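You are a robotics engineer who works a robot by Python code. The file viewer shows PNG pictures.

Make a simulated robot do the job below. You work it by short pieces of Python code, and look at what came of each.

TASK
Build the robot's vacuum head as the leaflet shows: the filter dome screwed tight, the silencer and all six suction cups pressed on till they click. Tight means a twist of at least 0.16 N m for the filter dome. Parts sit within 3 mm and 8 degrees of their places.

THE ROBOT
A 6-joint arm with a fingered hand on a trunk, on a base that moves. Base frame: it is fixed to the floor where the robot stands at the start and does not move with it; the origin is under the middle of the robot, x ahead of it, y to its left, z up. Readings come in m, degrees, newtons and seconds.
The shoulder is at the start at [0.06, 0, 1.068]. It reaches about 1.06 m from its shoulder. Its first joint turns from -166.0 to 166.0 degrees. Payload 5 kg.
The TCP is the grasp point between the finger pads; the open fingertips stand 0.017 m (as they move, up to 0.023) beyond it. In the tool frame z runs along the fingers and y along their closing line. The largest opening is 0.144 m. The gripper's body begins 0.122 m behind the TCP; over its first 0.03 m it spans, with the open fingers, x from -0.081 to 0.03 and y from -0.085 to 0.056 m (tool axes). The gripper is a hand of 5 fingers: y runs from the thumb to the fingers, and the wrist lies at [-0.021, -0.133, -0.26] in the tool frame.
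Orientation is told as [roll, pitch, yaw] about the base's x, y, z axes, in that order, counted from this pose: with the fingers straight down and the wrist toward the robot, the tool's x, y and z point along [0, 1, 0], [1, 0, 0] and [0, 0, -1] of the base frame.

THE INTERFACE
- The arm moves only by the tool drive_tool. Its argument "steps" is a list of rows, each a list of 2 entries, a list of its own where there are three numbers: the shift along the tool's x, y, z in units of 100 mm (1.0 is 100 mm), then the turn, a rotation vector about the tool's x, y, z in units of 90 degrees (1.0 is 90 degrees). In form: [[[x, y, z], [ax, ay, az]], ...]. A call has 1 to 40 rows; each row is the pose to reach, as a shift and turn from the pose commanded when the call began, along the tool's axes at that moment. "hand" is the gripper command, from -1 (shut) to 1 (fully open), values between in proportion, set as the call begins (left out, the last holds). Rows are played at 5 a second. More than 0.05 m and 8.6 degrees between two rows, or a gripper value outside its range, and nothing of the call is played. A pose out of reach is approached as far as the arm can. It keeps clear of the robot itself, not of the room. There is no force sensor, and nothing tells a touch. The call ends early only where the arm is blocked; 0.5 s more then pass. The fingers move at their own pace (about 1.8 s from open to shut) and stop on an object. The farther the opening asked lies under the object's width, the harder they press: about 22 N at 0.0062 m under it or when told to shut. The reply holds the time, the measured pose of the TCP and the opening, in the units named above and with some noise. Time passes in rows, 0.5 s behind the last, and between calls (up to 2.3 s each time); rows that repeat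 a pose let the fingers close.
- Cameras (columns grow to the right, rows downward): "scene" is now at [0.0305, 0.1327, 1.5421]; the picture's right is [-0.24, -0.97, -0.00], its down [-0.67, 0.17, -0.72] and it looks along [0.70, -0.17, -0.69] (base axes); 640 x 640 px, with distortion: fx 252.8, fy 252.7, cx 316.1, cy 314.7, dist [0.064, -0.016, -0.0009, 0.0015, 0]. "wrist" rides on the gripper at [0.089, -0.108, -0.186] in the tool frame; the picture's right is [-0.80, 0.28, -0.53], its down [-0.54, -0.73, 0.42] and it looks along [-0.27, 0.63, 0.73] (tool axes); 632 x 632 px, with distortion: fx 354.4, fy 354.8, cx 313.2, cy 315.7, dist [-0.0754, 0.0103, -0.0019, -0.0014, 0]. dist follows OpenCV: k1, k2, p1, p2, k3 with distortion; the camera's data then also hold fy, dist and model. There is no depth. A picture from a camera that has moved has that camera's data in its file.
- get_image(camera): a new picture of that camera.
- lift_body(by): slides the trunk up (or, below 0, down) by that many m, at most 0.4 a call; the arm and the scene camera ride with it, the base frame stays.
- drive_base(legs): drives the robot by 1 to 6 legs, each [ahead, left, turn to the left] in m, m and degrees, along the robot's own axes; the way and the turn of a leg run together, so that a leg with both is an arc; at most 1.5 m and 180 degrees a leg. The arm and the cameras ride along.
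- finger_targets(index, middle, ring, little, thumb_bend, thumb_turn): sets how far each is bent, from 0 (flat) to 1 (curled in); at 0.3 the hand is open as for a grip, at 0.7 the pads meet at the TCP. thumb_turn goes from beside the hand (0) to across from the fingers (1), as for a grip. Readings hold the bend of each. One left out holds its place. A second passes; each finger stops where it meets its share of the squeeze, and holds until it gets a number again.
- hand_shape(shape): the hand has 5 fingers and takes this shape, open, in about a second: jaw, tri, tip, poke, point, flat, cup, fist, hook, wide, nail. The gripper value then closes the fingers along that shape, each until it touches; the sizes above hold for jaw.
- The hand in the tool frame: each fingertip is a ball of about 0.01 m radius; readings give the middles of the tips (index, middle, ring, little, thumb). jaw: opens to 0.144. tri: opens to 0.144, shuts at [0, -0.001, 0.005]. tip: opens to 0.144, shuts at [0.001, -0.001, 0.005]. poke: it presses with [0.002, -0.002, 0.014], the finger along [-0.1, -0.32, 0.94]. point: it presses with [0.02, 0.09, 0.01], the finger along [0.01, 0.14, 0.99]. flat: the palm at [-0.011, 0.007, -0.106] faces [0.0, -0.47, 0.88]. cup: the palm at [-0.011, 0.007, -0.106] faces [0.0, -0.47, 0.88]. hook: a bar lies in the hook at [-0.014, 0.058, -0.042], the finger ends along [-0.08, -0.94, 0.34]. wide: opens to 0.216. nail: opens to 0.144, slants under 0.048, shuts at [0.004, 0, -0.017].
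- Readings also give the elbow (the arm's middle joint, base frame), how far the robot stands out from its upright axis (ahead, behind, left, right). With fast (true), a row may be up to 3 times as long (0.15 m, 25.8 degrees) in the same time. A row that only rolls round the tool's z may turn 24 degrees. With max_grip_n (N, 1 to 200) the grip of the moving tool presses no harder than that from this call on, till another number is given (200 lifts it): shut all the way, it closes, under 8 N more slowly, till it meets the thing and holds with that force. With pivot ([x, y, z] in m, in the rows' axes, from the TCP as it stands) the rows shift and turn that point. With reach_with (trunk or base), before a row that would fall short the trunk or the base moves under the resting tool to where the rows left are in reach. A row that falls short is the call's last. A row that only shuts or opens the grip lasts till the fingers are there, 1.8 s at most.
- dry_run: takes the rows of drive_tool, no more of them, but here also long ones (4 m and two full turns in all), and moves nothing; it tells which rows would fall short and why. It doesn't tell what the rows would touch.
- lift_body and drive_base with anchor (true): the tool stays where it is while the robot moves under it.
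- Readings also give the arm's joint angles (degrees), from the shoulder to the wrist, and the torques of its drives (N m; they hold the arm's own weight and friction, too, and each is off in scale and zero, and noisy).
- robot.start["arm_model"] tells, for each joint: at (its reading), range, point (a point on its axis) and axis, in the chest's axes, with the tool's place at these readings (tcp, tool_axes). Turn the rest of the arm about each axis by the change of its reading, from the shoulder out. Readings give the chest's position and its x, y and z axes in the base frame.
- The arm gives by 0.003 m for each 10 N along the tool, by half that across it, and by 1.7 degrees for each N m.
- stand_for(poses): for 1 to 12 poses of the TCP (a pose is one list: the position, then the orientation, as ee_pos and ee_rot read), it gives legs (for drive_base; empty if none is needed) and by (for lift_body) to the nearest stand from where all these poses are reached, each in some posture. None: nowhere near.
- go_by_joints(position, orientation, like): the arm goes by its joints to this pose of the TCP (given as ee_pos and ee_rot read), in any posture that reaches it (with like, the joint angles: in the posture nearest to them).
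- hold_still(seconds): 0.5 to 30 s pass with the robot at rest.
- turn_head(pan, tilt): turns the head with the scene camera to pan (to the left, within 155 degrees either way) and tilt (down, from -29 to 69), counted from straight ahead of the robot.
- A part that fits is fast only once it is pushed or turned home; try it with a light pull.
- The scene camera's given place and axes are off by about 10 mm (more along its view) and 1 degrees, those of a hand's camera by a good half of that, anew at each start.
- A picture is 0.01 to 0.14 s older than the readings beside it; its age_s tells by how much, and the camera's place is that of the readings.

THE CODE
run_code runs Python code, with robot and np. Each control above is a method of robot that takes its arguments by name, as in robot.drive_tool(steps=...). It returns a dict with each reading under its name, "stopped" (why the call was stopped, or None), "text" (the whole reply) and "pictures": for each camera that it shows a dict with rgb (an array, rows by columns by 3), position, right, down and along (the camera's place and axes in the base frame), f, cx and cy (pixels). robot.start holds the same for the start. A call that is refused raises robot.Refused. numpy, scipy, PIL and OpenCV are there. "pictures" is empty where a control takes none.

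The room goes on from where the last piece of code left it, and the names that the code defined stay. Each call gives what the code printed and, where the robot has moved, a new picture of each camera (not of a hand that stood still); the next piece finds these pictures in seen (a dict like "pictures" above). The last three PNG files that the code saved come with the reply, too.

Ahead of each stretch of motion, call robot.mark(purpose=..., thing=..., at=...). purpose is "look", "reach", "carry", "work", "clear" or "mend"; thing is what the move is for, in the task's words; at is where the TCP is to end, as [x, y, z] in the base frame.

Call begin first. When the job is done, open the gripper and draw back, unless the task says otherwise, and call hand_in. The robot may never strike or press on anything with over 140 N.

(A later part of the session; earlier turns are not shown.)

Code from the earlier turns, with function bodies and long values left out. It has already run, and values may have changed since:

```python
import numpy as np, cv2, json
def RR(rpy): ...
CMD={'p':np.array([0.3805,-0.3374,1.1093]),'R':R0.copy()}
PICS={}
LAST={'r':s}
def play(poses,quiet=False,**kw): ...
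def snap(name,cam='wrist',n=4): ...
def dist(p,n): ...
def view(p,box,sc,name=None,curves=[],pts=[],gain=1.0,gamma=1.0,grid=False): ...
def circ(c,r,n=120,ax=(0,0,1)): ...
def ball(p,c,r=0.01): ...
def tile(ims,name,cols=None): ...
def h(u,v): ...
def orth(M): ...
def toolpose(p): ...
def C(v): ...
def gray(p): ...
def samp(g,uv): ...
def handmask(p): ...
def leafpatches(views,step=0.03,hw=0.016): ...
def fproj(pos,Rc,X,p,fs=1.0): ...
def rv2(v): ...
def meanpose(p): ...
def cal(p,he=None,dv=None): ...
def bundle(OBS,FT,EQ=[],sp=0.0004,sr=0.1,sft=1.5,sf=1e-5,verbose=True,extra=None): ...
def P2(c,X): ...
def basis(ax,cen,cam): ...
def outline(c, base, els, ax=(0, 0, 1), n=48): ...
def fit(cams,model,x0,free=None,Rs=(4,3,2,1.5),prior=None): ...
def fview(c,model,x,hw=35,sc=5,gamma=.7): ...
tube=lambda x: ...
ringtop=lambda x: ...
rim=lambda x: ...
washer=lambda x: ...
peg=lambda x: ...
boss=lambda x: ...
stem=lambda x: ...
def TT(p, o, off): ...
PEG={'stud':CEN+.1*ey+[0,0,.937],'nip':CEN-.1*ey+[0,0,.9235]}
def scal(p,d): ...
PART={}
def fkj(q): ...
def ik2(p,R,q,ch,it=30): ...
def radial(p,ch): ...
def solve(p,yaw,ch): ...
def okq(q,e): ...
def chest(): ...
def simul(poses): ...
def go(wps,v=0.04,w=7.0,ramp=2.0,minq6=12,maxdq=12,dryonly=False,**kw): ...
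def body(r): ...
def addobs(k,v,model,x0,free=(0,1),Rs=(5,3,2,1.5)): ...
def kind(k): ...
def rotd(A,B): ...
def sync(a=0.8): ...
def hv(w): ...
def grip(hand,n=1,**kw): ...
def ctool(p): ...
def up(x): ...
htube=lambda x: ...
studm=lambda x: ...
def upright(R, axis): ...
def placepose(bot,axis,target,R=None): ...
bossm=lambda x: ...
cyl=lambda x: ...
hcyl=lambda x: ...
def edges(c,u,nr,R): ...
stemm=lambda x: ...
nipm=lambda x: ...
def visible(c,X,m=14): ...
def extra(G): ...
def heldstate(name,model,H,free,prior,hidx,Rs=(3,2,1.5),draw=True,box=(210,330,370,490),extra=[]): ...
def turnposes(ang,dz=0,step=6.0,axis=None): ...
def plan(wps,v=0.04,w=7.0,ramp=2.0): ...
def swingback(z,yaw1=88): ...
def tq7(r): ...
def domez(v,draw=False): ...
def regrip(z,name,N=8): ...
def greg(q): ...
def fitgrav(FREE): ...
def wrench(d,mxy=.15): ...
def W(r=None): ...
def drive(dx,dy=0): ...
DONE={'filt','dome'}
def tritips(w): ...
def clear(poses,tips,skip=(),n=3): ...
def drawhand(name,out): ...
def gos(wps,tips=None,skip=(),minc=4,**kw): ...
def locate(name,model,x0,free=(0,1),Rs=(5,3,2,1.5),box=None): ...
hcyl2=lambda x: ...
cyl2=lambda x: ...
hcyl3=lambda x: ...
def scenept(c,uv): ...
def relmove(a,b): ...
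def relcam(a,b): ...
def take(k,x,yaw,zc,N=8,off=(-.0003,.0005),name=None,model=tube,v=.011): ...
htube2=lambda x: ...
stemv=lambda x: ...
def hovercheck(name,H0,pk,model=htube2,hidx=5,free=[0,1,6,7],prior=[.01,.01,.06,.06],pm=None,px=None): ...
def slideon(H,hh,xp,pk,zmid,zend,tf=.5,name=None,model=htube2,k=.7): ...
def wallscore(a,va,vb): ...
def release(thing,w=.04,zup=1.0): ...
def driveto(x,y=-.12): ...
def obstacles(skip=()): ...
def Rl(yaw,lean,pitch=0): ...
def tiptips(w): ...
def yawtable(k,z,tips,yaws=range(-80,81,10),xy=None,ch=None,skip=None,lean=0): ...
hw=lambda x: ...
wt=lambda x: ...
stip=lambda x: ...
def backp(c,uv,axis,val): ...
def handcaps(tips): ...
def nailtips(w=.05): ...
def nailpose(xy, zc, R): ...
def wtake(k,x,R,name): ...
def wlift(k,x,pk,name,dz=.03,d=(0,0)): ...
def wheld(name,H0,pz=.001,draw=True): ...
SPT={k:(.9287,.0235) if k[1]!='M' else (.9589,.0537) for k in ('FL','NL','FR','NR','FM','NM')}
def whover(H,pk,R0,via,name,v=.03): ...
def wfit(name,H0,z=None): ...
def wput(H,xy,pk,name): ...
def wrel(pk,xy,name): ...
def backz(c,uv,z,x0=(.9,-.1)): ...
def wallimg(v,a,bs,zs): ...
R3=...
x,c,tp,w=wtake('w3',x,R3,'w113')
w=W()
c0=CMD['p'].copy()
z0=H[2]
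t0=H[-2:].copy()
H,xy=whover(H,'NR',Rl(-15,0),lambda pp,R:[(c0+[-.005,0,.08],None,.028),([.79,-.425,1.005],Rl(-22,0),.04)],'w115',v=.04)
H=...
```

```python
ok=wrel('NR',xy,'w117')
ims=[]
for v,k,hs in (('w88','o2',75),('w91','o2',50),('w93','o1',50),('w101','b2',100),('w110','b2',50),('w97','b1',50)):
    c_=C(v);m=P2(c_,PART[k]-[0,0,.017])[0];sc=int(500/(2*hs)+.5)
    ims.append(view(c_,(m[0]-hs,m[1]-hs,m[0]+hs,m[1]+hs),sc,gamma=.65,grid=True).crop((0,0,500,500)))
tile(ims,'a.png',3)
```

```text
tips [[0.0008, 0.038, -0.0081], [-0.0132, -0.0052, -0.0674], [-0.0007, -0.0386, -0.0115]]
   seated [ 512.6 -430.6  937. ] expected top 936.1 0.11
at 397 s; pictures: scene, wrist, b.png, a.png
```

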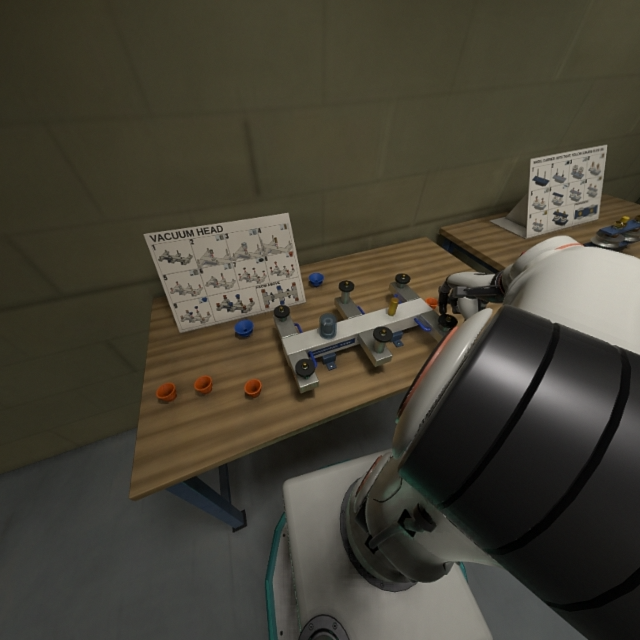

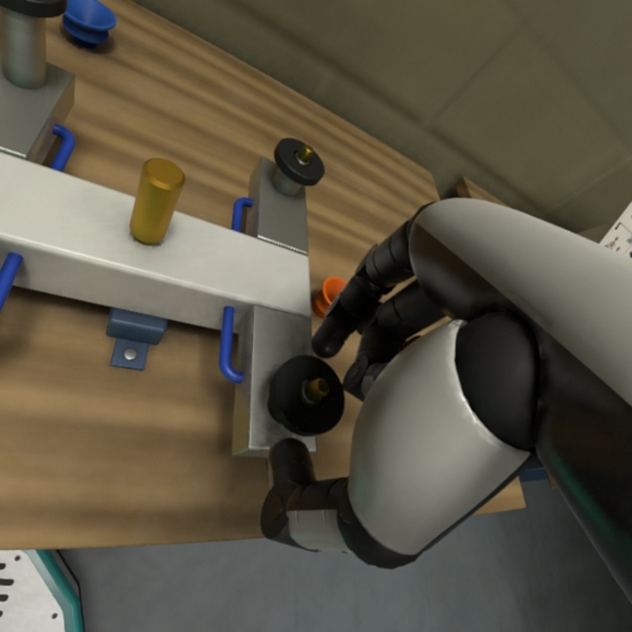

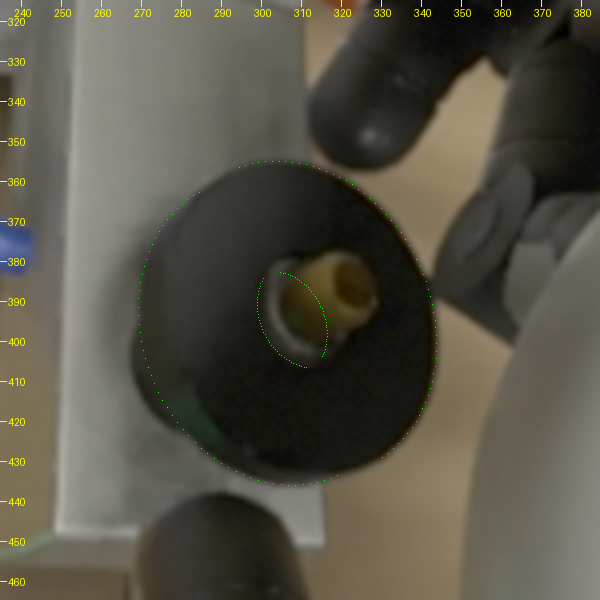

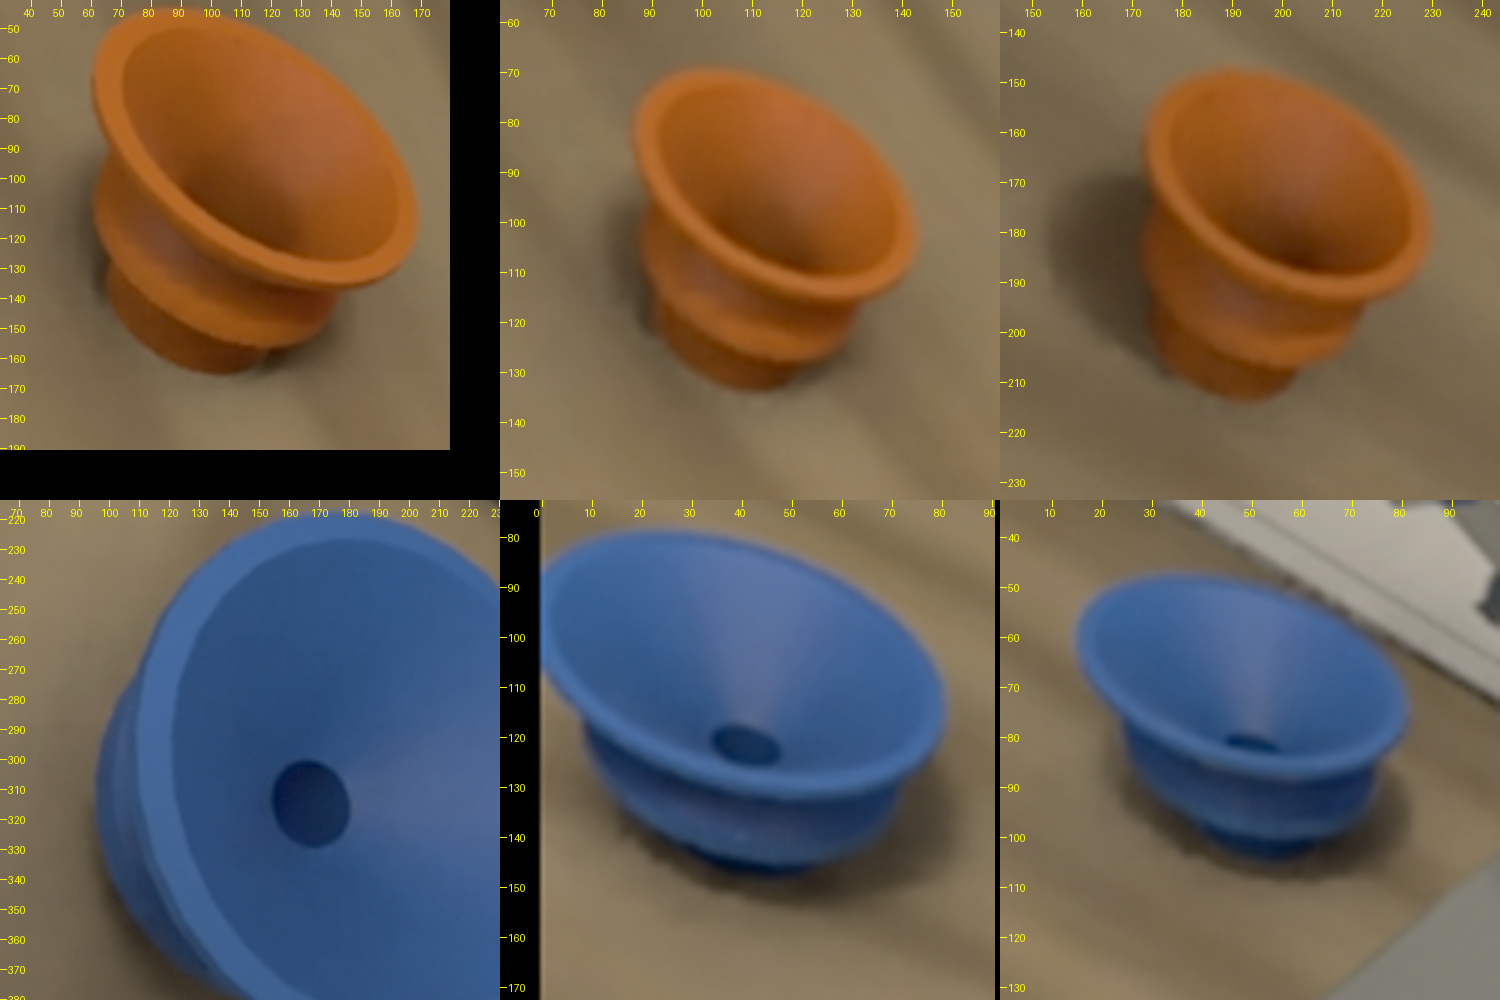

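```python
cupm=lambda x:(x[:3],[('c',0,x[3],90,270),('c',0,x[4]),('c',-x[5],x[6],-75,75),('c',-x[7],x[8],-55,55)])
def cupfit(vs,k,x0):
    cams=[C(v) for v in vs];xs=[]
    for c_ in cams:
        x_=np.r_[PART[k],x0];x_,e=fit([c_],cupm,x_,free=[0,1],Rs=(4,3,2));x_,e=fit([c_],cupm,x_,free=[0,1,3,4,5,6,7,8],prior=[.003,.003,.002,.002,.004,.003,.002,.003],Rs=(4,3,2,1.5));xs.append(x_);print(k,(x_*1e3).round(1),round(e,2))
    return cams,xs
ims=[]
for vs,k,x0 in ((['w88','w87','w91','w94'],'o2',[.0211,.0178,.0195,.017,.0347,.0125]),(['w110','w106','w57'][:2],'b2',[.0293,.026,.0195,.023,.034,.0125]),(['w97','w85'],'b1',[.0293,.026,.0195,.023,.034,.0125])):
    cams,xs=cupfit(vs,k,x0)
    for c_,x_ in list(zip(cams,xs))[:2]:
        m=P2(c_,x_[:3]-[0,0,.015])[0];ims.append(view(c_,(m[0]-62,m[1]-62,m[0]+62,m[1]+62),4,gamma=.65,curves=[outline(c_,*cupm(x_),n=120)[0]]))
tile(ims,'a.png',3)
holem=lambda x:(x[:3],[('c',0,x[3]),('c',-x[4],x[5])])
for v,k,r_ in (('w101','b2',.0293),('w100','b2',.0293),('w106','b2',.0293),('w85','b1',.0293),('w88','o3',.0211),('w87','o3',.0211)):
    x_,e=fit([C(v)],rim,np.r_[PART[k],r_],free=[0,1],Rs=(5,3,2));best=None
    for d0 in (.014,.018,.022,.026):
        y_,e=fit([C(v)],holem,np.r_[x_,d0,.005],free=[4,5],Rs=(4,3,2,1.5));print(v,k,(y_*1e3).round(1),round(e,2))
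```

```text
o2 [541.9 219.6 855.5  20.9  18.   21.4  16.8  36.2  11.8] 0.09
o2 [541.5 219.9 855.5  20.8  17.9  21.8  16.5  35.4  12.2] 0.11
o2 [541.6 219.8 855.5  20.7  17.9  21.5  16.6  35.6  12. ] 0.07
o2 [543.9 220.6 855.5  19.1  19.2  20.2  18.6  34.6  14.1] 0.21
b2 [ 896.8 -167.4  854.8   29.5   29.5   21.2   22.7   21.9   22. ] 0.1
b2 [ 896.6 -168.1  854.8   29.    26.    19.5   23.8   34.2   13.6] 0.09
b1 [714.3 112.6 854.4  29.4  29.4  22.   22.4  24.4  19.3] 0.18
b1 [714.8 111.2 854.4  27.9  27.6  25.5  22.6   5.9  28.1] 0.22
w101 b2 [ 897.5 -167.9  854.8   29.3   18.2    5.2] 0.15
w101 b2 [ 897.5 -167.9  854.8   29.3   18.2    5.2] 0.16
w101 b2 [ 897.5 -167.9  854.8   29.3   18.2    5.2] 0.15
w101 b2 [ 897.5 -167.9  854.8   29.3   18.3    5.1] 0.13
w100 b2 [ 897.5 -167.2  854.8   29.3   18.1    5.2] 0.16
w100 b2 [ 897.5 -167.2  854.8   29.3   18.1    5.2] 0.15
w100 b2 [ 897.5 -167.2  854.8   29.3   18.1    5.2] 0.15
w100 b2 [ 897.5 -167.2  854.8   29.3   16.4    4.4] 0.2
w106 b2 [ 896.4 -168.2  854.8   29.3   17.9    5.1] 0.14
w106 b2 [ 896.4 -168.2  854.8   29.3   17.8    5.1] 0.12
w106 b2 [ 896.4 -168.2  854.8   29.3   17.9    5.1] 0.14
w106 b2 [ 896.4 -168.2  854.8   29.3   17.8    5.1] 0.13
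w85 b1 [712.9 110.4 854.4  29.3  17.8   4.9] 0.14
w85 b1 [712.9 110.4 854.4  29.3  17.8   4.9] 0.13
w85 b1 [712.9 110.4 854.4  29.3  17.8   4.9] 0.15
w85 b1 [712.9 110.4 854.4  29.3  17.8   4.9] 0.15
w88 o3 [497.6  97.9 855.5  21.1  16.9   5.5] 0.16
w88 o3 [497.6  97.9 855.5  21.1  19.1   5. ] 0.16
w88 o3 [497.6  97.9 855.5  21.1  20.8   4.5] 0.18
w88 o3 [497.6  97.9 855.5  21.1  26.1   4. ] 0.16
w87 o3 [497.3  98.3 855.5  21.1  19.1   4.9] 0.18
w87 o3 [497.3  98.3 855.5  21.1  22.6   4.5] 0.21
w87 o3 [497.3  98.3 855.5  21.1  22.6   4.5] 0.2
w87 o3 [497.3  98.3 855.5  21.1  22.6   4.5] 0.21
at 397 s; pictures: a.png
```

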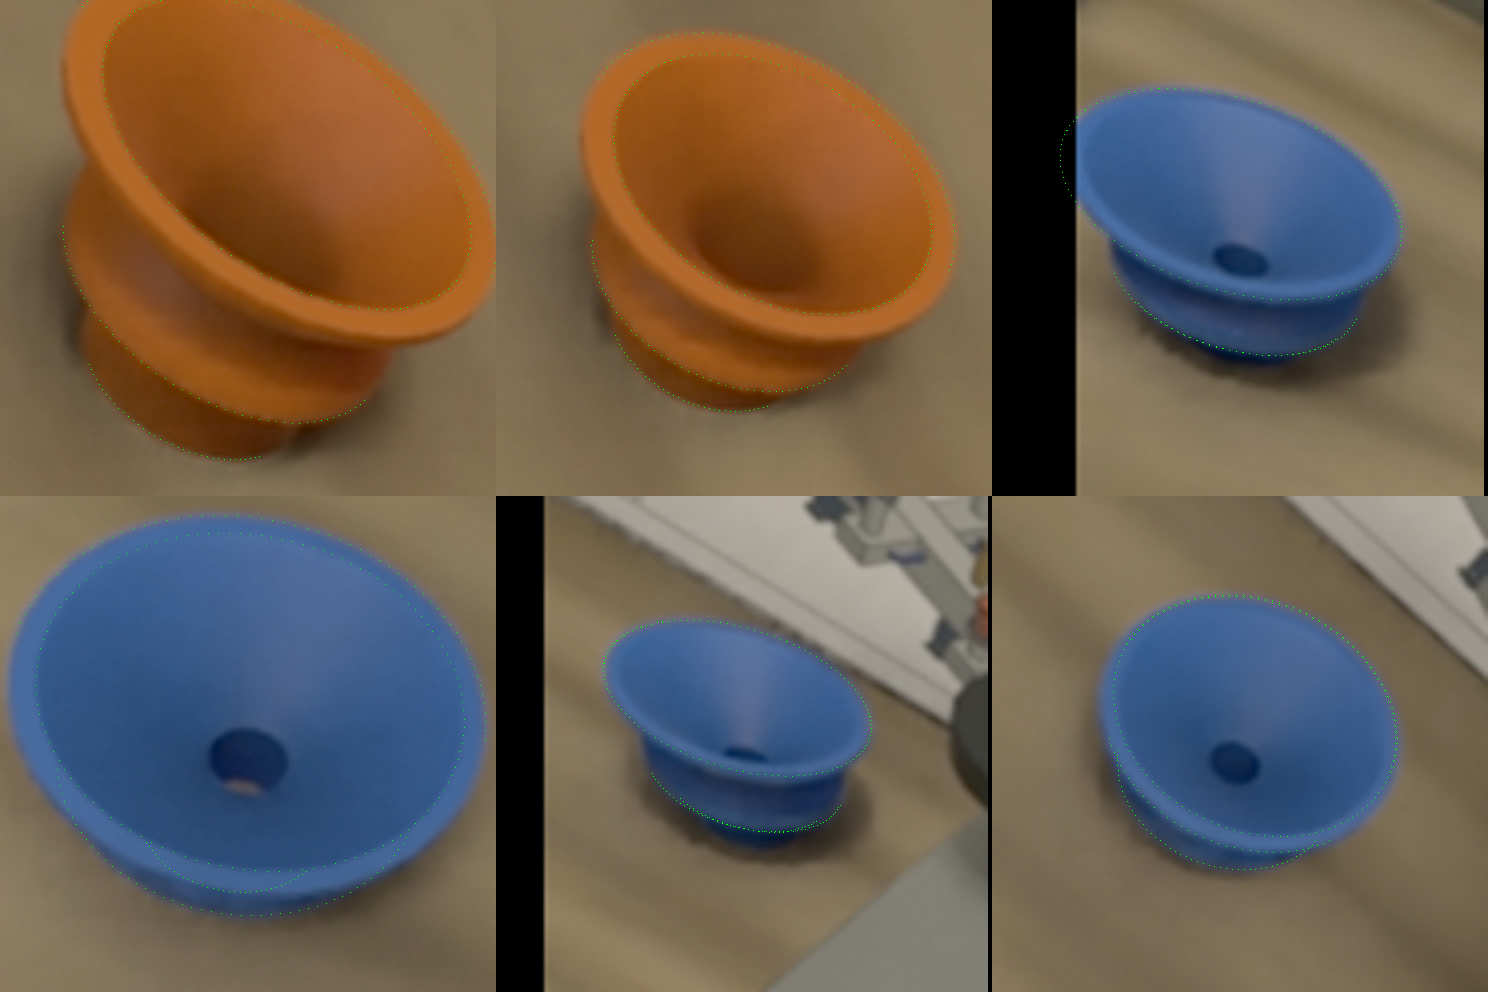

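```python
zc=.8555-.015+.005
yawtable('o4',zc,tritips(.056));yawtable('o4',.91,tritips(.144))
yawtable('FR',.9385+.025,tritips(.03),xy=PEG['FR'][:2],skip=['FR'])
chA=[-.06,-.12,.951]
for k in ('o1','o2','o3','b1'): yawtable(k,zc,tritips(.056 if k[0]=='o' else .072),ch=chA)
for ch in (chA,[0,-.12,.951],[.03,-.12,.951],[.08,-.12,.951]):
    print(ch)
    for k in ('o3','o2','o1','b2'): yawtable(k,zc,tritips(.056 if k[0]=='o' else .072),ch=ch)
    for pk in ('NL','NM','NR'): yawtable(pk,PEG[pk][2]+.07,tritips(.03),xy=PEG[pk][:2],skip=[pk],ch=ch)
```

```text
o4 0 -80:-3arm.10 -70:-2beam.10 -60:0beam.10 -50:4beam.10 -40:9beam.10 -30:16beam.10 -20:23beam.10 -10:30beam.10 0:39beam.10 10:37arm.1 20:26arm.1 30:16arm.1 40:7arm.1 50:0arm.1 60:-6arm.1 70:-9arm.1 80:-11arm.1
o4 0 -80:-11arm.8 -70:-8beam.8 -60:-11beam.8 -50:-11arm.8 -40:-4beam.8 -30:6beam.8 -20:19beam.8 -10:32arm.8 0:46arm.8 10:40arm.0 20:26arm.0 30:11FR.1 40:-2FR.0 50:-9FR.0 60:-8arm.0 70:-10arm.2
FR 0 -80:42arm.0 -70:42arm.0 -60:42arm.0 -50:42arm.0 -40:42arm.0 -30:42arm.2 -20:42arm.2 -10:42arm.2 0:42arm.2 10:42arm.0 20:42arm.2 30:42arm.0 40:42arm.0 50:42arm.2 60:42arm.2 70:42arm.2 80:42arm.2
o1 0 -80:5o2.2 -70:8o2.2 -60:11o2.2 -50:18o2.2 -40:25o2.2 -30:32o2.7 -20:31o2.7 -10:32o2.7 0:34o2.7 10:38o2.7 20:44o2.7 30:41o2.8 40:33o2.8 50:26o2.8 60:19o2.8 70:15o2.8 80:11o2.8
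o2 0 -80:13o1.8 -70:16o1.8 -60:22o1.8 -50:29o1.8 -40:36o1.8 -30:44o1.8 -20:51o1.8 -10:57o1.0 0:51o1.0 10:44o1.0 20:36o1.0 30:29o1.0 40:20o1.0 50:13o1.0 60:9o1.0 70:5o1.0 80:6o1.0
o3 0 -80:23arm.3 -70:23arm.3 -60:25arm.3 -50:22NL.13 -40:22NL.13 -30:24NL.13 -20:30arm.7 -10:30arm.7 0:31arm.7 10:34beam.7 20:39beam.7 30:40NL.14 40:36NL.14 50:35NL.14 60:35NL.14 70:36arm.10 80:32arm.10
b1 0 -70:23FL.13 -60:18FL.13 -50:15FL.13 -40:18FL.13 -30:20leaflet.0 -20:18leaflet.0 -10:17leaflet.0 0:18leaflet.0 10:17leaflet.2 20:17leaflet.2 30:18leaflet.2 40:20leaflet.2 50:23leaflet.2 60:25arm.10 70:22arm.10 80:22arm.10
[-0.06, -0.12, 0.951]
o3 0 -80:23arm.3 -70:23arm.3 -60:25arm.3 -50:22NL.13 -40:22NL.13 -30:24NL.13 -20:30arm.7 -10:30arm.7 0:31arm.7 10:34beam.7 20:39beam.7 30:40NL.14 40:36NL.14 50:35NL.14 60:35NL.14 70:36arm.10 80:32arm.10
o2 0 -80:13o1.8 -70:16o1.8 -60:22o1.8 -50:29o1.8 -40:36o1.8 -30:44o1.8 -20:51o1.8 -10:57o1.0 0:51o1.0 10:44o1.0 20:36o1.0 30:29o1.0 40:20o1.0 50:13o1.0 60:9o1.0 70:5o1.0 80:6o1.0
o1 0 -80:5o2.2 -70:8o2.2 -60:11o2.2 -50:18o2.2 -40:25o2.2 -30:32o2.7 -20:31o2.7 -10:32o2.7 0:34o2.7 10:38o2.7 20:44o2.7 30:41o2.8 40:33o2.8 50:26o2.8 60:19o2.8 70:15o2.8 80:11o2.8
b2 0 
NL 0 -80:95stud.0 -70:94stud.0 -60:94stud.0 -50:95stud.0 -40:97stud.2 -30:95stud.2 -20:94stud.2 -10:94stud.2 0:95stud.2 10:97stud.2 20:97arm.2 30:97arm.2 40:97arm.0 50:97arm.2 60:97arm.2 70:97arm.2 80:97arm.2
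NM 0 -80:122stud.8 -70:121nip.0 -60:121nip.0 -50:122nip.0 -40:123nip.0 -30:122nip.2 -20:120stud.0 -10:117stud.0 0:115stud.0 10:113stud.0 20:112stud.0 30:112stud.0 40:113stud.0 50:115stud.0 60:113stud.2 70:112stud.2 80:112stud.2
NR 0 -80:98arm.0 -70:98arm.0 -60:98arm.0 -50:98arm.0 -40:98arm.0 -30:98arm.0 -20:98arm.0 -10:98arm.0 0:98arm.2 10:98arm.0 20:98arm.2 30:98arm.2 40:98arm.0 50:98arm.2 60:98arm.2 70:98arm.2
[0, -0.12, 0.951]
o3 0 -80:23arm.3 -70:23arm.3 -60:25arm.3 -50:22NL.13 -40:22NL.13 -30:24NL.13 -20:30arm.7 -10:30arm.7 0:31arm.7 10:34beam.7 20:39beam.7 30:40NL.14 40:36NL.14 50:35NL.14 60:35NL.14 70:36arm.10 80:32arm.10
o2 0 -80:13o1.8 -70:16o1.8 -60:22o1.8 -50:29o1.8 -40:36o1.8 -30:44o1.8 -20:51o1.8 -10:57o1.0 0:51o1.0 10:44o1.0 20:36o1.0 30:29o1.0 40:20o1.0 50:13o1.0 60:9o1.0 70:5o1.0 80:6o1.0
o1 0 -80:5o2.2 -70:8o2.2 -60:11o2.2 -50:18o2.2 -40:25o2.2 -30:32o2.7 -20:31o2.7 -10:32o2.7 0:34o2.7 10:38o2.7 20:44o2.7 30:41o2.8 40:33o2.8 50:26o2.8 60:19o2.8 70:15o2.8 80:11o2.8
b2 0 -50:2leaflet.15 -40:9leaflet.10 -30:17leaflet.10 -20:25leaflet.10 -10:34leaflet.10 0:41leaflet.11 10:37leaflet.11 20:31leaflet.11 30:25leaflet.11
NL 0 -80:95stud.0 -70:94stud.0 -60:94stud.0 -50:95stud.0 -40:97stud.2 50:97arm.2 60:97arm.2 70:97arm.2 80:97arm.2
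NM 0 -80:122stud.8 -70:121nip.0 -60:121nip.0 -50:122nip.0 10:113stud.0 20:112stud.0 30:112stud.0 40:113stud.0 50:115stud.0 60:113stud.2 70:112stud.2 80:112stud.2
NR 0 -80:98arm.0 -70:98arm.0 -60:98arm.0 -50:98arm.0 -40:98arm.0 -30:98arm.0 -20:98arm.0 -10:98arm.0 0:98arm.2 10:98arm.0 20:98arm.2 30:98arm.2 40:98arm.0 50:98arm.2 60:98arm.2 70:98arm.2
[0.03, -0.12, 0.951]
o3 0 -80:23arm.3 -70:23arm.3 -60:25arm.3 -50:22NL.13 -40:22NL.13 -30:24NL.13 -20:30arm.7 -10:30arm.7 0:31arm.7 10:34beam.7 20:39beam.7 30:40NL.14 40:36NL.14 50:35NL.14 60:35NL.14 70:36arm.10 80:32arm.10
o2 0 -80:13o1.8 -70:16o1.8 -60:22o1.8 -50:29o1.8 -40:36o1.8 -30:44o1.8 -20:51o1.8 -10:57o1.0 0:51o1.0 10:44o1.0 20:36o1.0 30:29o1.0 40:20o1.0 50:13o1.0 60:9o1.0 70:5o1.0 80:6o1.0
o1 0 -80:5o2.2 -70:8o2.2 -60:11o2.2 -50:18o2.2 -40:25o2.2 -30:32o2.7 -20:31o2.7 -10:32o2.7 0:34o2.7 10:38o2.7 20:44o2.7 30:41o2.8 40:33o2.8 50:26o2.8 60:19o2.8 70:15o2.8 80:11o2.8
b2 0 -70:-13leaflet.15 -60:-17leaflet.15 -50:2leaflet.15 -40:9leaflet.10 -30:17leaflet.10 -20:25leaflet.10 -10:34leaflet.10 0:41leaflet.11 10:37leaflet.11 20:31leaflet.11 30:25leaflet.11 40:20leaflet.11
NL 0 -80:95stud.0 -70:94stud.0 -60:94stud.0 60:97arm.2 70:97arm.2 80:97arm.2
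NM 0 -80:122stud.8 -70:121nip.0 20:112stud.0 30:112stud.0 40:113stud.0 50:115stud.0 60:113stud.2 70:112stud.2 80:112stud.2
NR 0 -80:98arm.0 -70:98arm.0 -60:98arm.0 -50:98arm.0 -40:98arm.0 -30:98arm.0 -20:98arm.0 -10:98arm.0 0:98arm.2 10:98arm.0 20:98arm.2 30:98arm.2 40:98arm.0 50:98arm.2 60:98arm.2 70:98arm.2
[0.08, -0.12, 0.951]
o3 0 -80:23arm.3 -70:23arm.3 -60:25arm.3 -50:22NL.13 -40:22NL.13 -30:24NL.13 -20:30arm.7 -10:30arm.7 0:31arm.7 10:34beam.7 40:36NL.14 50:35NL.14 60:35NL.14 70:36arm.10 80:32arm.10
o2 0 -80:13o1.8 -70:16o1.8 -60:22o1.8 -50:29o1.8 -40:36o1.8 -30:44o1.8 -20:51o1.8 -10:57o1.0 0:51o1.0 10:44o1.0 20:36o1.0 30:29o1.0 40:20o1.0 50:13o1.0 60:9o1.0 70:5o1.0 80:6o1.0
o1 0 -80:5o2.2 -70:8o2.2 -60:11o2.2 -50:18o2.2 -40:25o2.2 -30:32o2.7 -20:31o2.7 -10:32o2.7 0:34o2.7 10:38o2.7 20:44o2.7 30:41o2.8 40:33o2.8 50:26o2.8 60:19o2.8 70:15o2.8 80:11o2.8
b2 0 -80:-14leaflet.16 -70:-13leaflet.15 -60:-17leaflet.15 -50:2leaflet.15 -40:9leaflet.10 -30:17leaflet.10 -20:25leaflet.10 -10:34leaflet.10 0:41leaflet.11 10:37leaflet.11 20:31leaflet.11 30:25leaflet.11 40:20leaflet.11 50:16leaflet.1 60:11leaflet.1
NL 0 -80:95stud.0 -70:94stud.0 80:97arm.2
NM 0 40:113stud.0 50:115stud.0 60:113stud.2 70:112stud.2 80:112stud.2
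NR 0 -80:98arm.0 -70:98arm.0 -60:98arm.0 -50:98arm.0 -40:98arm.0 -30:98arm.0 -20:98arm.0 -10:98arm.0 0:98arm.2 10:98arm.0 20:98arm.2 30:98arm.2 40:98arm.0 50:98arm.2 60:98arm.2 70:98arm.2
at 397 s; pictures: none, as the robot has not moved
```

```python
p=PART['o4'];print(p);hp=np.r_[p[:2],.92];c0=CMD['p'].copy()
robot.mark(purpose='reach',thing='orange suction cup',at=[*p[:2],.845])
r=gos([(c0+[0,0,.05],None,.02),(hp+[-.02,-.003,.06],(0,0,0),.035),(hp,(0,0,0),.02)],skip=['o4'],tips=nailtips(.056),minc=2);sync()
print(clear([(CMD['p'],CMD['R'])],tritips(.144)))
r=robot.hand_shape(shape='tri');LAST['r']=r;print(r['fingertips'],r['stopped'])
OD=[.0208,.0179,.0214,.0166,.0352,.012]
x,c=locate('w118',cupm,np.r_[p[:2],.8555,OD],Rs=(7,4,3,2,1.5))
```

```text
[ 0.662  -0.5042  0.8555]
   clear [('NR', 5, 0), ('arm', 29, 0), ('beam', 42, 0)]
t 400.1 pos [ 0.6628 -0.5056  0.9182] rot [-0.2, 0.2, 0.2] | err mm [ 0.8 -1.4 -1.8] deg [-0.2  0.2  0.2] | w 0.0555 stopped None
   q [49.5, 16.2, 0.0, 93.3, 20.3, 59.0, -83.8] tq [0.4, -26.56, 0.86, -17.75, 1.84, -0.08, -0.07] base [0.1236, -0.1222, 0.4] chest z 0.9517
[('arm', 48, 8), ('beam', 49, 8), ('FR', 59, 1)]
[[0.0125, 0.0812, 0.0052], [-0.0128, 0.0728, 0.0047], [-0.0351, -0.0103, -0.0788], [-0.0518, -0.0118, -0.0889], [0.0009, -0.0797, 0.0033]] None
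   found [ 663.4 -506.3  855.5] moved [ 1.3 -2.2  0. ] e 0.14 tool [-0.6  1.  63.2]
at 401 s; pictures: scene, wrist, a.png
```

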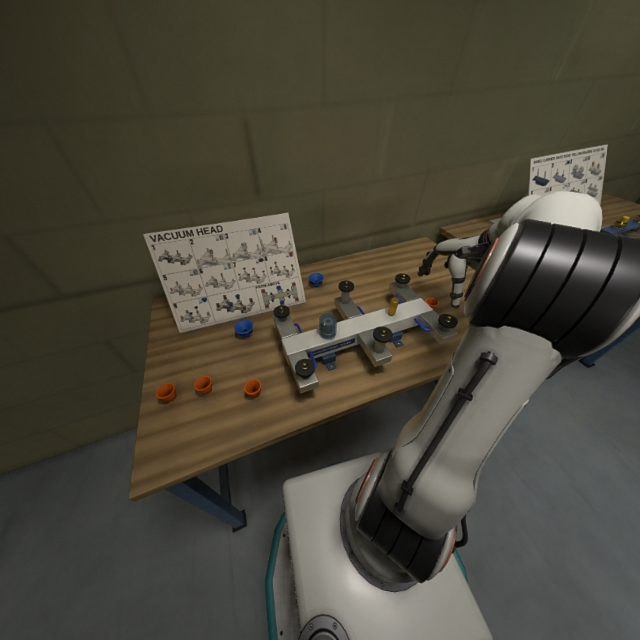

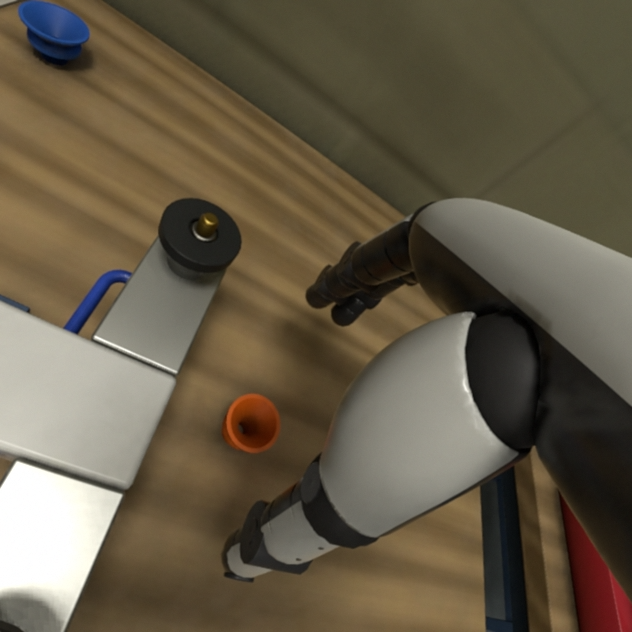

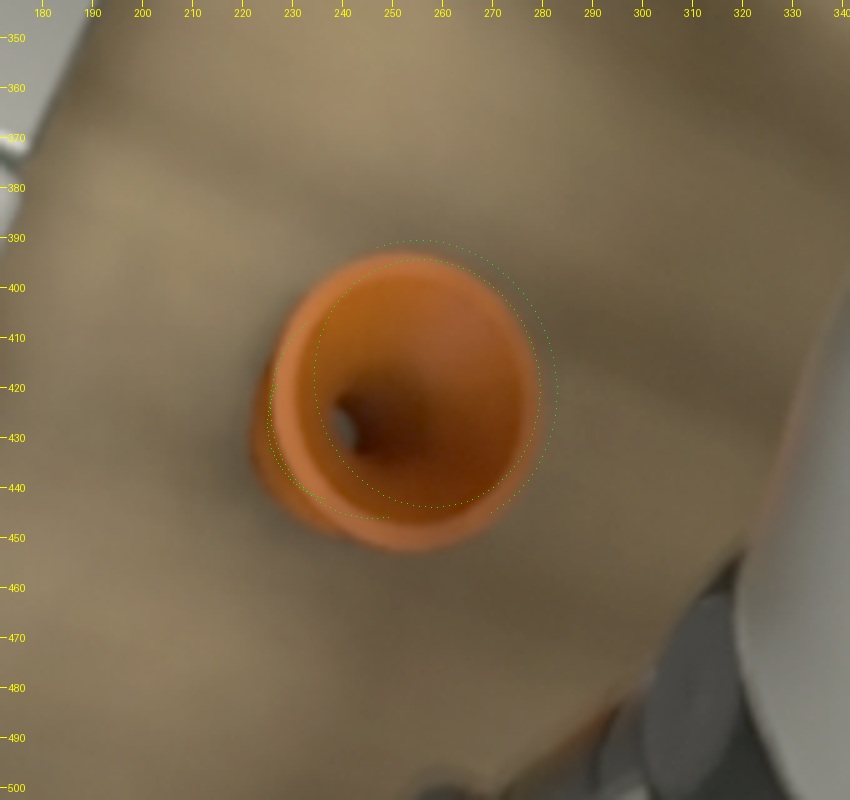

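```python
def score(c,model,x,R=1.0):
    u,nr=outline(c,*model(x));e,w=edges(c,u,nr,R);d=np.abs(((u-e)*nr).sum(1));return float((w*np.exp(-(d/.6)**2)).mean())
def mfit(c,model,x0,free=(0,1),step=.002,prior=None):
    best=None
    for dx in (0,-step,step):
        for dy in (0,-step,step):
            y=np.array(x0,float);y[:2]+=[dx,dy];y,e=fit([c],model,y,free=list(free),Rs=(2.5,2,1.5),prior=prior);s_=score(c,model,y)
            if best is None or s_>best[1]: best=(y,s_,e)
    return best
cupv=lambda x:(x[:3],[('c',0,x[3]),('c',0,x[4]),('c',-x[5],x[6],-50,50)])
def clocate(name,x0,new=True):
    if new: snap(name)
    c=C(name);x,s_,e=mfit(c,cupv,x0);print('   found',(x[:3]*1e3).round(1),'moved',((x[:3]-np.array(x0)[:3])*1e3).round(1),'score',round(s_,2),round(e,2),'tool',((c['TR'].T@(x[:3]-c['T']))*1e3).round(1))
    m=P2(c,x[:3])[0];view(c,(m[0]-85,m[1]-75,m[0]+85,m[1]+85),5,'a.png',curves=[outline(c,*cupv(x),n=120)[0]],gamma=.65,grid=True);return x,c
x,c=clocate('w118',np.r_[p[:2],.8555,OD],new=False)
```

```text
found [ 659.9 -504.7  855.5] moved [-2.2 -0.6  0. ] score 0.67 0.23 tool [ 1.  -2.5 63.2]
at 401 s; pictures: a.png
```

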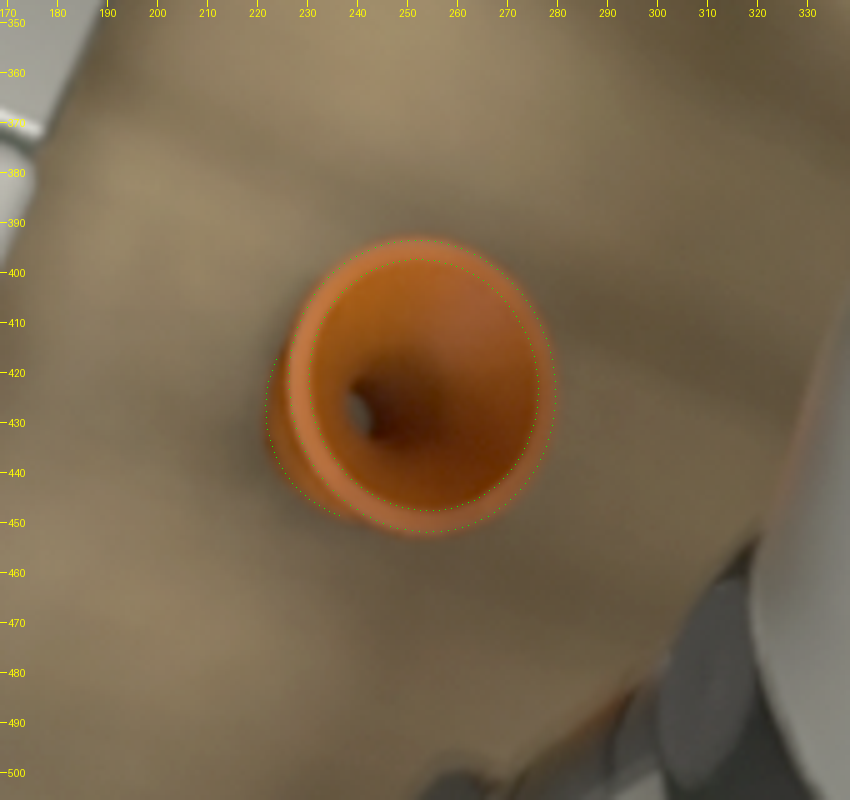

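```python
def ctake(k,x,yaw,name,depth=.0145,w0=.058,off=(-.0003,.001),N=8):
    PART[k]=x[:3].copy();g=TT([*x[:2],x[2]-depth],(0,0,yaw),[*off,.005])
    r=gos([(g,(0,0,yaw),.011)],skip=[k],minc=3,tips=tritips(w0),hand=hv(w0));w=W();sync()
    if np.linalg.norm(w[:3])>4: raise RuntimeError('touch')
    x1,c=clocate(name+'a',x)
    r=grip(-1,max_grip_n=N);W()
    x2,c=clocate(name,x1);DONE.add(k);return x2,c
x,c=ctake('o4',x,0,'w119')
```

```text
clear [('beam', 39, 10), ('arm', 39, 10), ('FR', 45, 11)]
t 405.8 pos [ 0.6588 -0.5037  0.8437] rot [-0.3, 0.2, 0.2] | err mm [-0.1  0.7 -2.3] deg [-0.3  0.2  0.2] | w 0.0601 stopped None
   q [49.7, 19.4, 0.0, 99.7, 28.7, 50.2, -89.8] tq [0.42, -26.86, 1.27, -16.78, 1.67, 0.29, 0.05] base [0.1236, -0.1222, 0.4] chest z 0.9517
   F [-0.2  0.4  0.2] M [-0.02  0.06 -0.01]
   found [ 660.2 -504.3  855.5] moved [0.4 0.5 0. ] score 0.64 0.18 tool [ -0.6   1.5 -11.1]
t 408.1 pos [ 0.6576 -0.5034  0.8459] rot [-0.3, 0.1, 0.2] | err mm [-1.1  0.5  1.1] deg [-0.08 -0.05  0.11] | w 0.0248 stopped None
   q [49.7, 19.4, 0.0, 99.7, 28.7, 50.2, -89.8] tq [0.31, -26.7, 1.3, -16.26, 1.56, 0.34, 0.0] base [0.1236, -0.1222, 0.4] chest z 0.9517
   tips [[0.012, 0.0222, 0.0059], [-0.0123, 0.0205, 0.006], [0.0002, -0.0247, 0.004]]
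   F [-0.5  0.7 -0.3] M [-0.05  0.06  0.03]
   found [ 660.3 -504.8  855.5] moved [ 0.1 -0.5  0. ] score 0.49 0.25 tool [-1.3  2.2 -9.6]
at 408 s; pictures: scene, wrist, a.png
```

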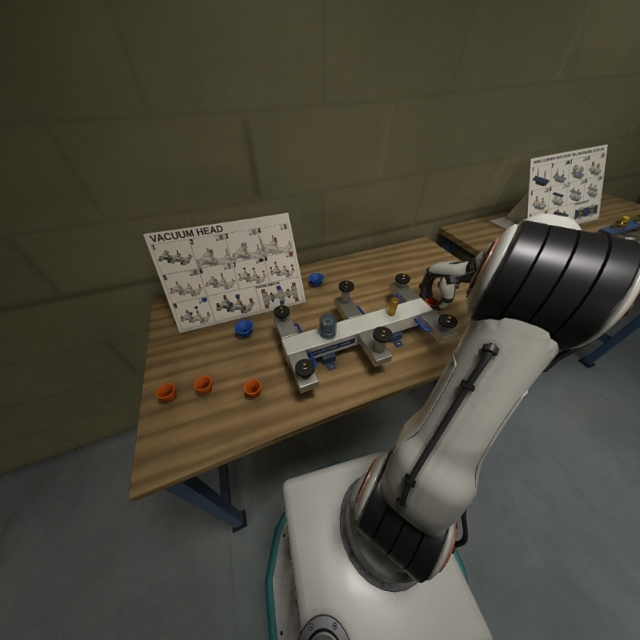

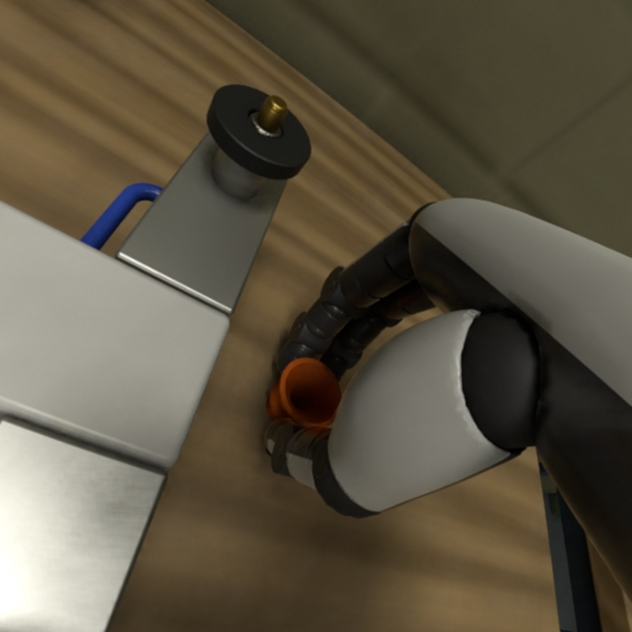

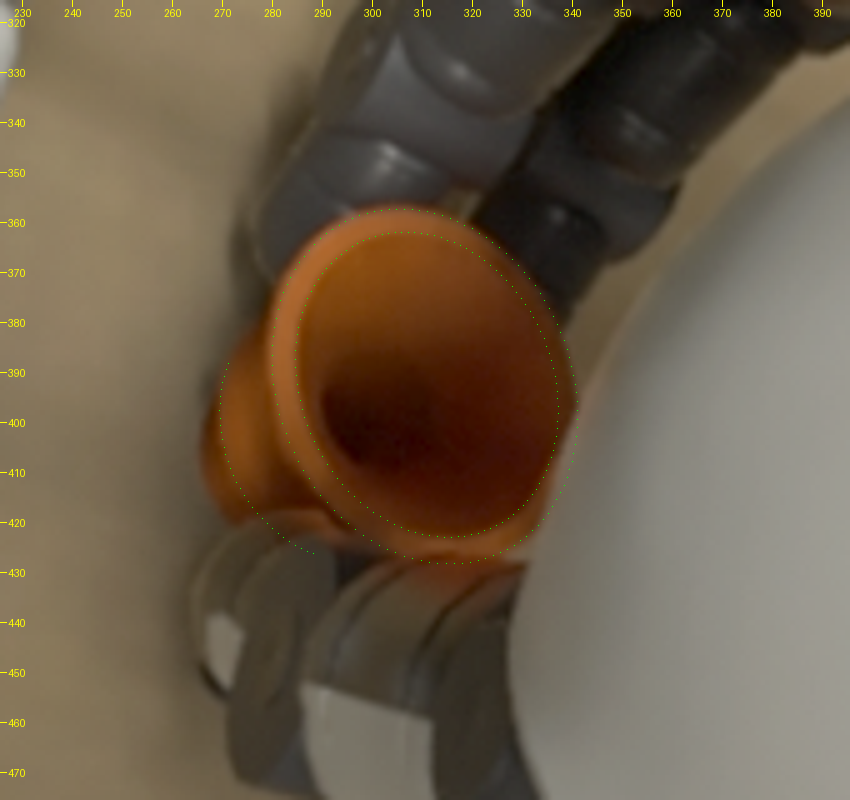

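```python
hcup=lambda x:(x[:3],[('c',0,x[3],-125,60),('c',0,x[4],-150,110),('c',-x[5],x[6],-45,15),('c',-x[7],x[8],-30,30)],up(x))
def cheld(name,H0,new=True,draw=True,model=None):
    model=model or hcup
    if new: snap(name,n=8)
    ct=ctool(PICS[name]);H,e=fit([ct],model,H0,free=[0,1,2,9,10],prior=[.005,.005,.001,.1,.1],Rs=(2.5,2,1.5));bot=H[:3]-up(H)*H[7]
    print('   H',(H[:3]*1e3).round(1),np.degrees(np.arctan(H[-2:])).round(1),'bot',(bot*1e3).round(1),'score',round(score(ct,model,H),2),round(e,2),'w',LAST['r']['gripper_width'])
    if draw: view(ct,(205,335,365,485),6,'a.png',curves=[outline(ct,*model(H),n=120)[0]],gamma=.6,grid=True)
    return H
H0=np.r_[c['TR'].T@(x[:3]-c['T']),OD,0,0]
H=cheld('w119',H0,new=False);H=cheld('w119',np.r_[H0[:3],OD,0,.06],new=False)
robot.mark(purpose='carry',thing='orange suction cup',at=[*PEG['FR'][:2],.965])
pp,R=placepose(H0[:3]-up(H0)*.0352,up(H0),PEG['FR']+[0,0,.035],RR((0,0,-5)));c0=CMD['p'].copy()
r=gos([(c0+[0,0,.02],None,.012),(c0+[.005,.005,.135],None,.028),(pp+[-.008,-.015,.006],R,.025),(pp,R,.012)],skip=['FR'],max_grip_n=30);sync();print(r['fingertips'])
H=cheld('w120',H)
```

```text
H [ -1.    1.8 -10.2] [-0.6  1.1] bot [-0.6  1.1 25. ] score 0.61 0.19 w 0.0248
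   H [ -0.8   1.7 -10.5] [-0.3  1.3] bot [-0.7  0.9 24.7] score 0.62 0.24 w 0.0248
   clear [('beam', 39, 10), ('arm', 39, 10), ('NR', 67, 15)]
t 411.2 pos [ 0.708  -0.4063  1.0098] rot [0.3, -0.2, -4.9] | err mm [-0.7 -1.1 -0.2] deg [ 0.28 -0.23  0.1 ] | w 0.0224 stopped None
   q [37.4, 6.8, 0.0, 92.4, 8.9, 59.7, -59.0] tq [1.27, -23.91, 1.7, -18.27, 1.49, -0.74, -0.09] base [0.1236, -0.1222, 0.4] chest z 0.9516
[[0.0127, 0.0213, 0.006], [-0.0119, 0.0203, 0.0052], [-0.0347, -0.0065, -0.0931], [-0.0517, -0.0069, -0.1001], [0.0008, -0.0232, 0.005]]
   H [  0.2   1.7 -10.5] [-1.4  2.7] bot [ 1.1  0.  24.7] score 0.5 0.21 w 0.0224
at 411 s; pictures: scene, wrist, a.png
```

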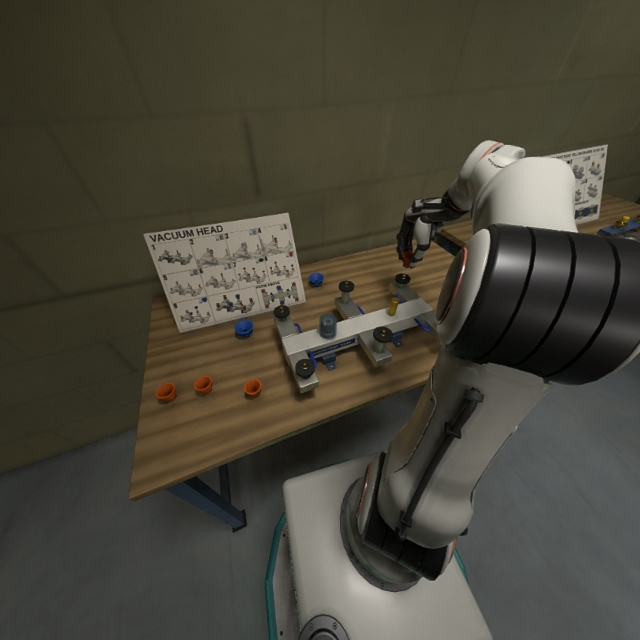

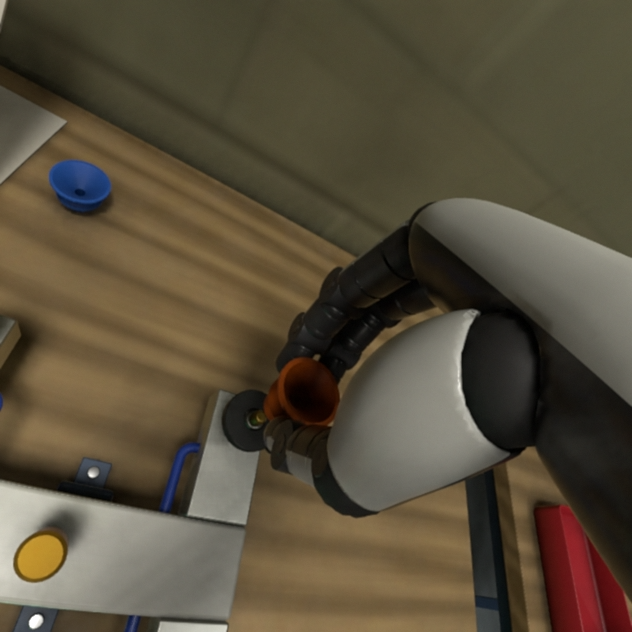

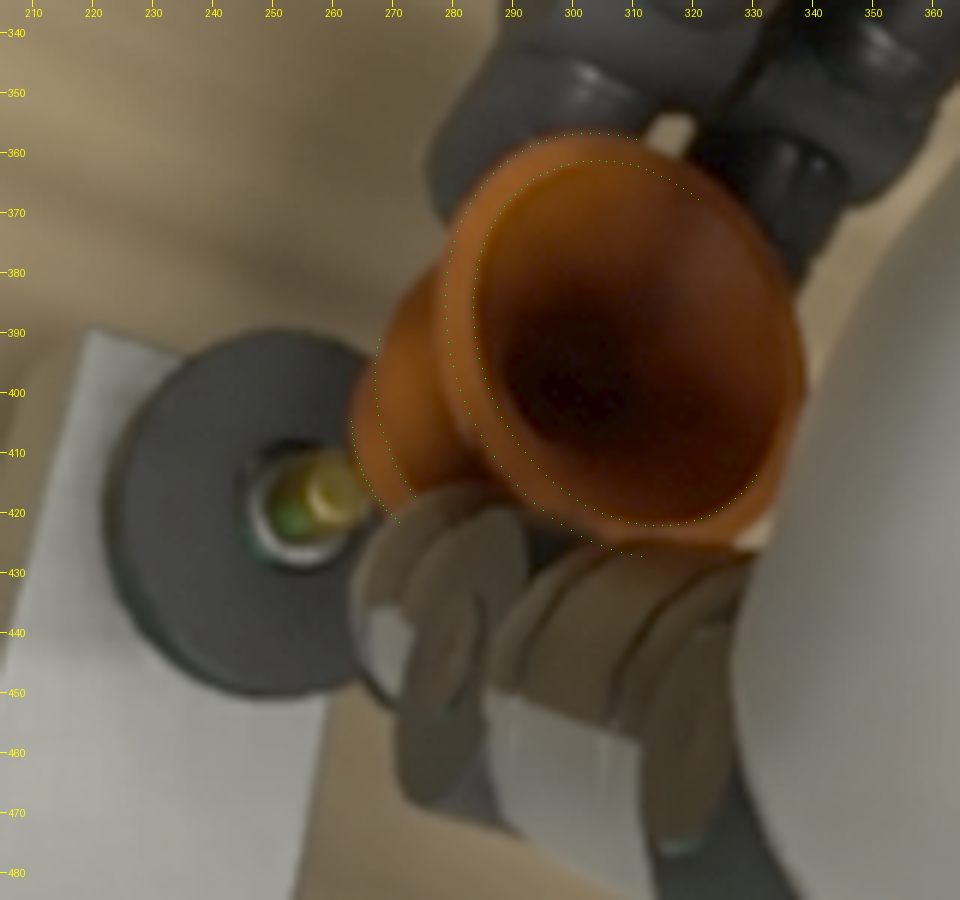

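```python
hcup=lambda x:(x[:3],[('c',0,x[3],-195,20),('c',0,x[4],-200,100),('c',-x[5],x[6],-72,12),('c',-x[7],x[8],-40,22)],up(x))
H=cheld('w119',H0,new=False,draw=False)
H=cheld('w120',np.r_[H[:9],-.02,.045],new=False,draw=False)
c=C('w120');ct=ctool(PICS['w120'])
stip2=lambda x:(x[:3],[('c',-.0003,.0037,-120,120),('c',-.0105,.0052,-100,100),('c',-.0118,.007,-100,100)])
def pegfit(c,pk,x0=None):
    xt,s_,e=mfit(c,stip2,PEG[pk] if x0 is None else x0,step=.001,prior=[.003,.003])
    xw,e2=fit([c],lambda x:(x[:3],[('c',-.0074,.0227,-80,70),('c',0,.0227,-130,-90)]),np.r_[PEG[pk][:2],SPT[pk][0]+.0074],free=[0,1],Rs=(3,2,1.5))
    print('   tip',((xt[:2]-PEG[pk][:2])*1e3).round(2),round(s_,2),'washer',((xw[:2]-PEG[pk][:2])*1e3).round(2),round(e2,2));return xt
xt=pegfit(c,'FR')
view(c,(225,345,345,445),8,'a.png',curves=[outline(ct,*hcup(H),n=120)[0],(outline(c,*stip2(xt),n=80)[0],'red')],gamma=.6,grid=True)
c2=C('w119');xt2,s_,e=mfit(c2,lambda x:(x[:3],[('c',-.0003,.0037),('s',-.002,-.0105,.005),('c',-.0105,.0052,-100,100),('c',-.0118,.007,-100,100)]),PEG['FR'],step=.001);print((xt2-PEG['FR'])*1e3,s_)
view(c2,(240,85,300,145),14,'b.png',curves=[(outline(c2,*stip2(xt2),n=80)[0],'red')],gamma=.6,grid=True)
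```

```text
H [ -0.4   1.2 -11.6] [0.3 1.5] bot [-0.6  0.3 23.6] score 0.62 0.23 w 0.0224
   H [  0.5   1.2 -11.4] [-1.   2.9] bot [ 1.1 -0.6 23.8] score 0.51 0.2 w 0.0224
   tip [ 0.49 -1.01] 0.61 washer [ 1.32 -0.76] 0.11
[1.8502 0.3157 0.    ] 0.4528877100013121
at 411 s; pictures: a.png, b.png
```

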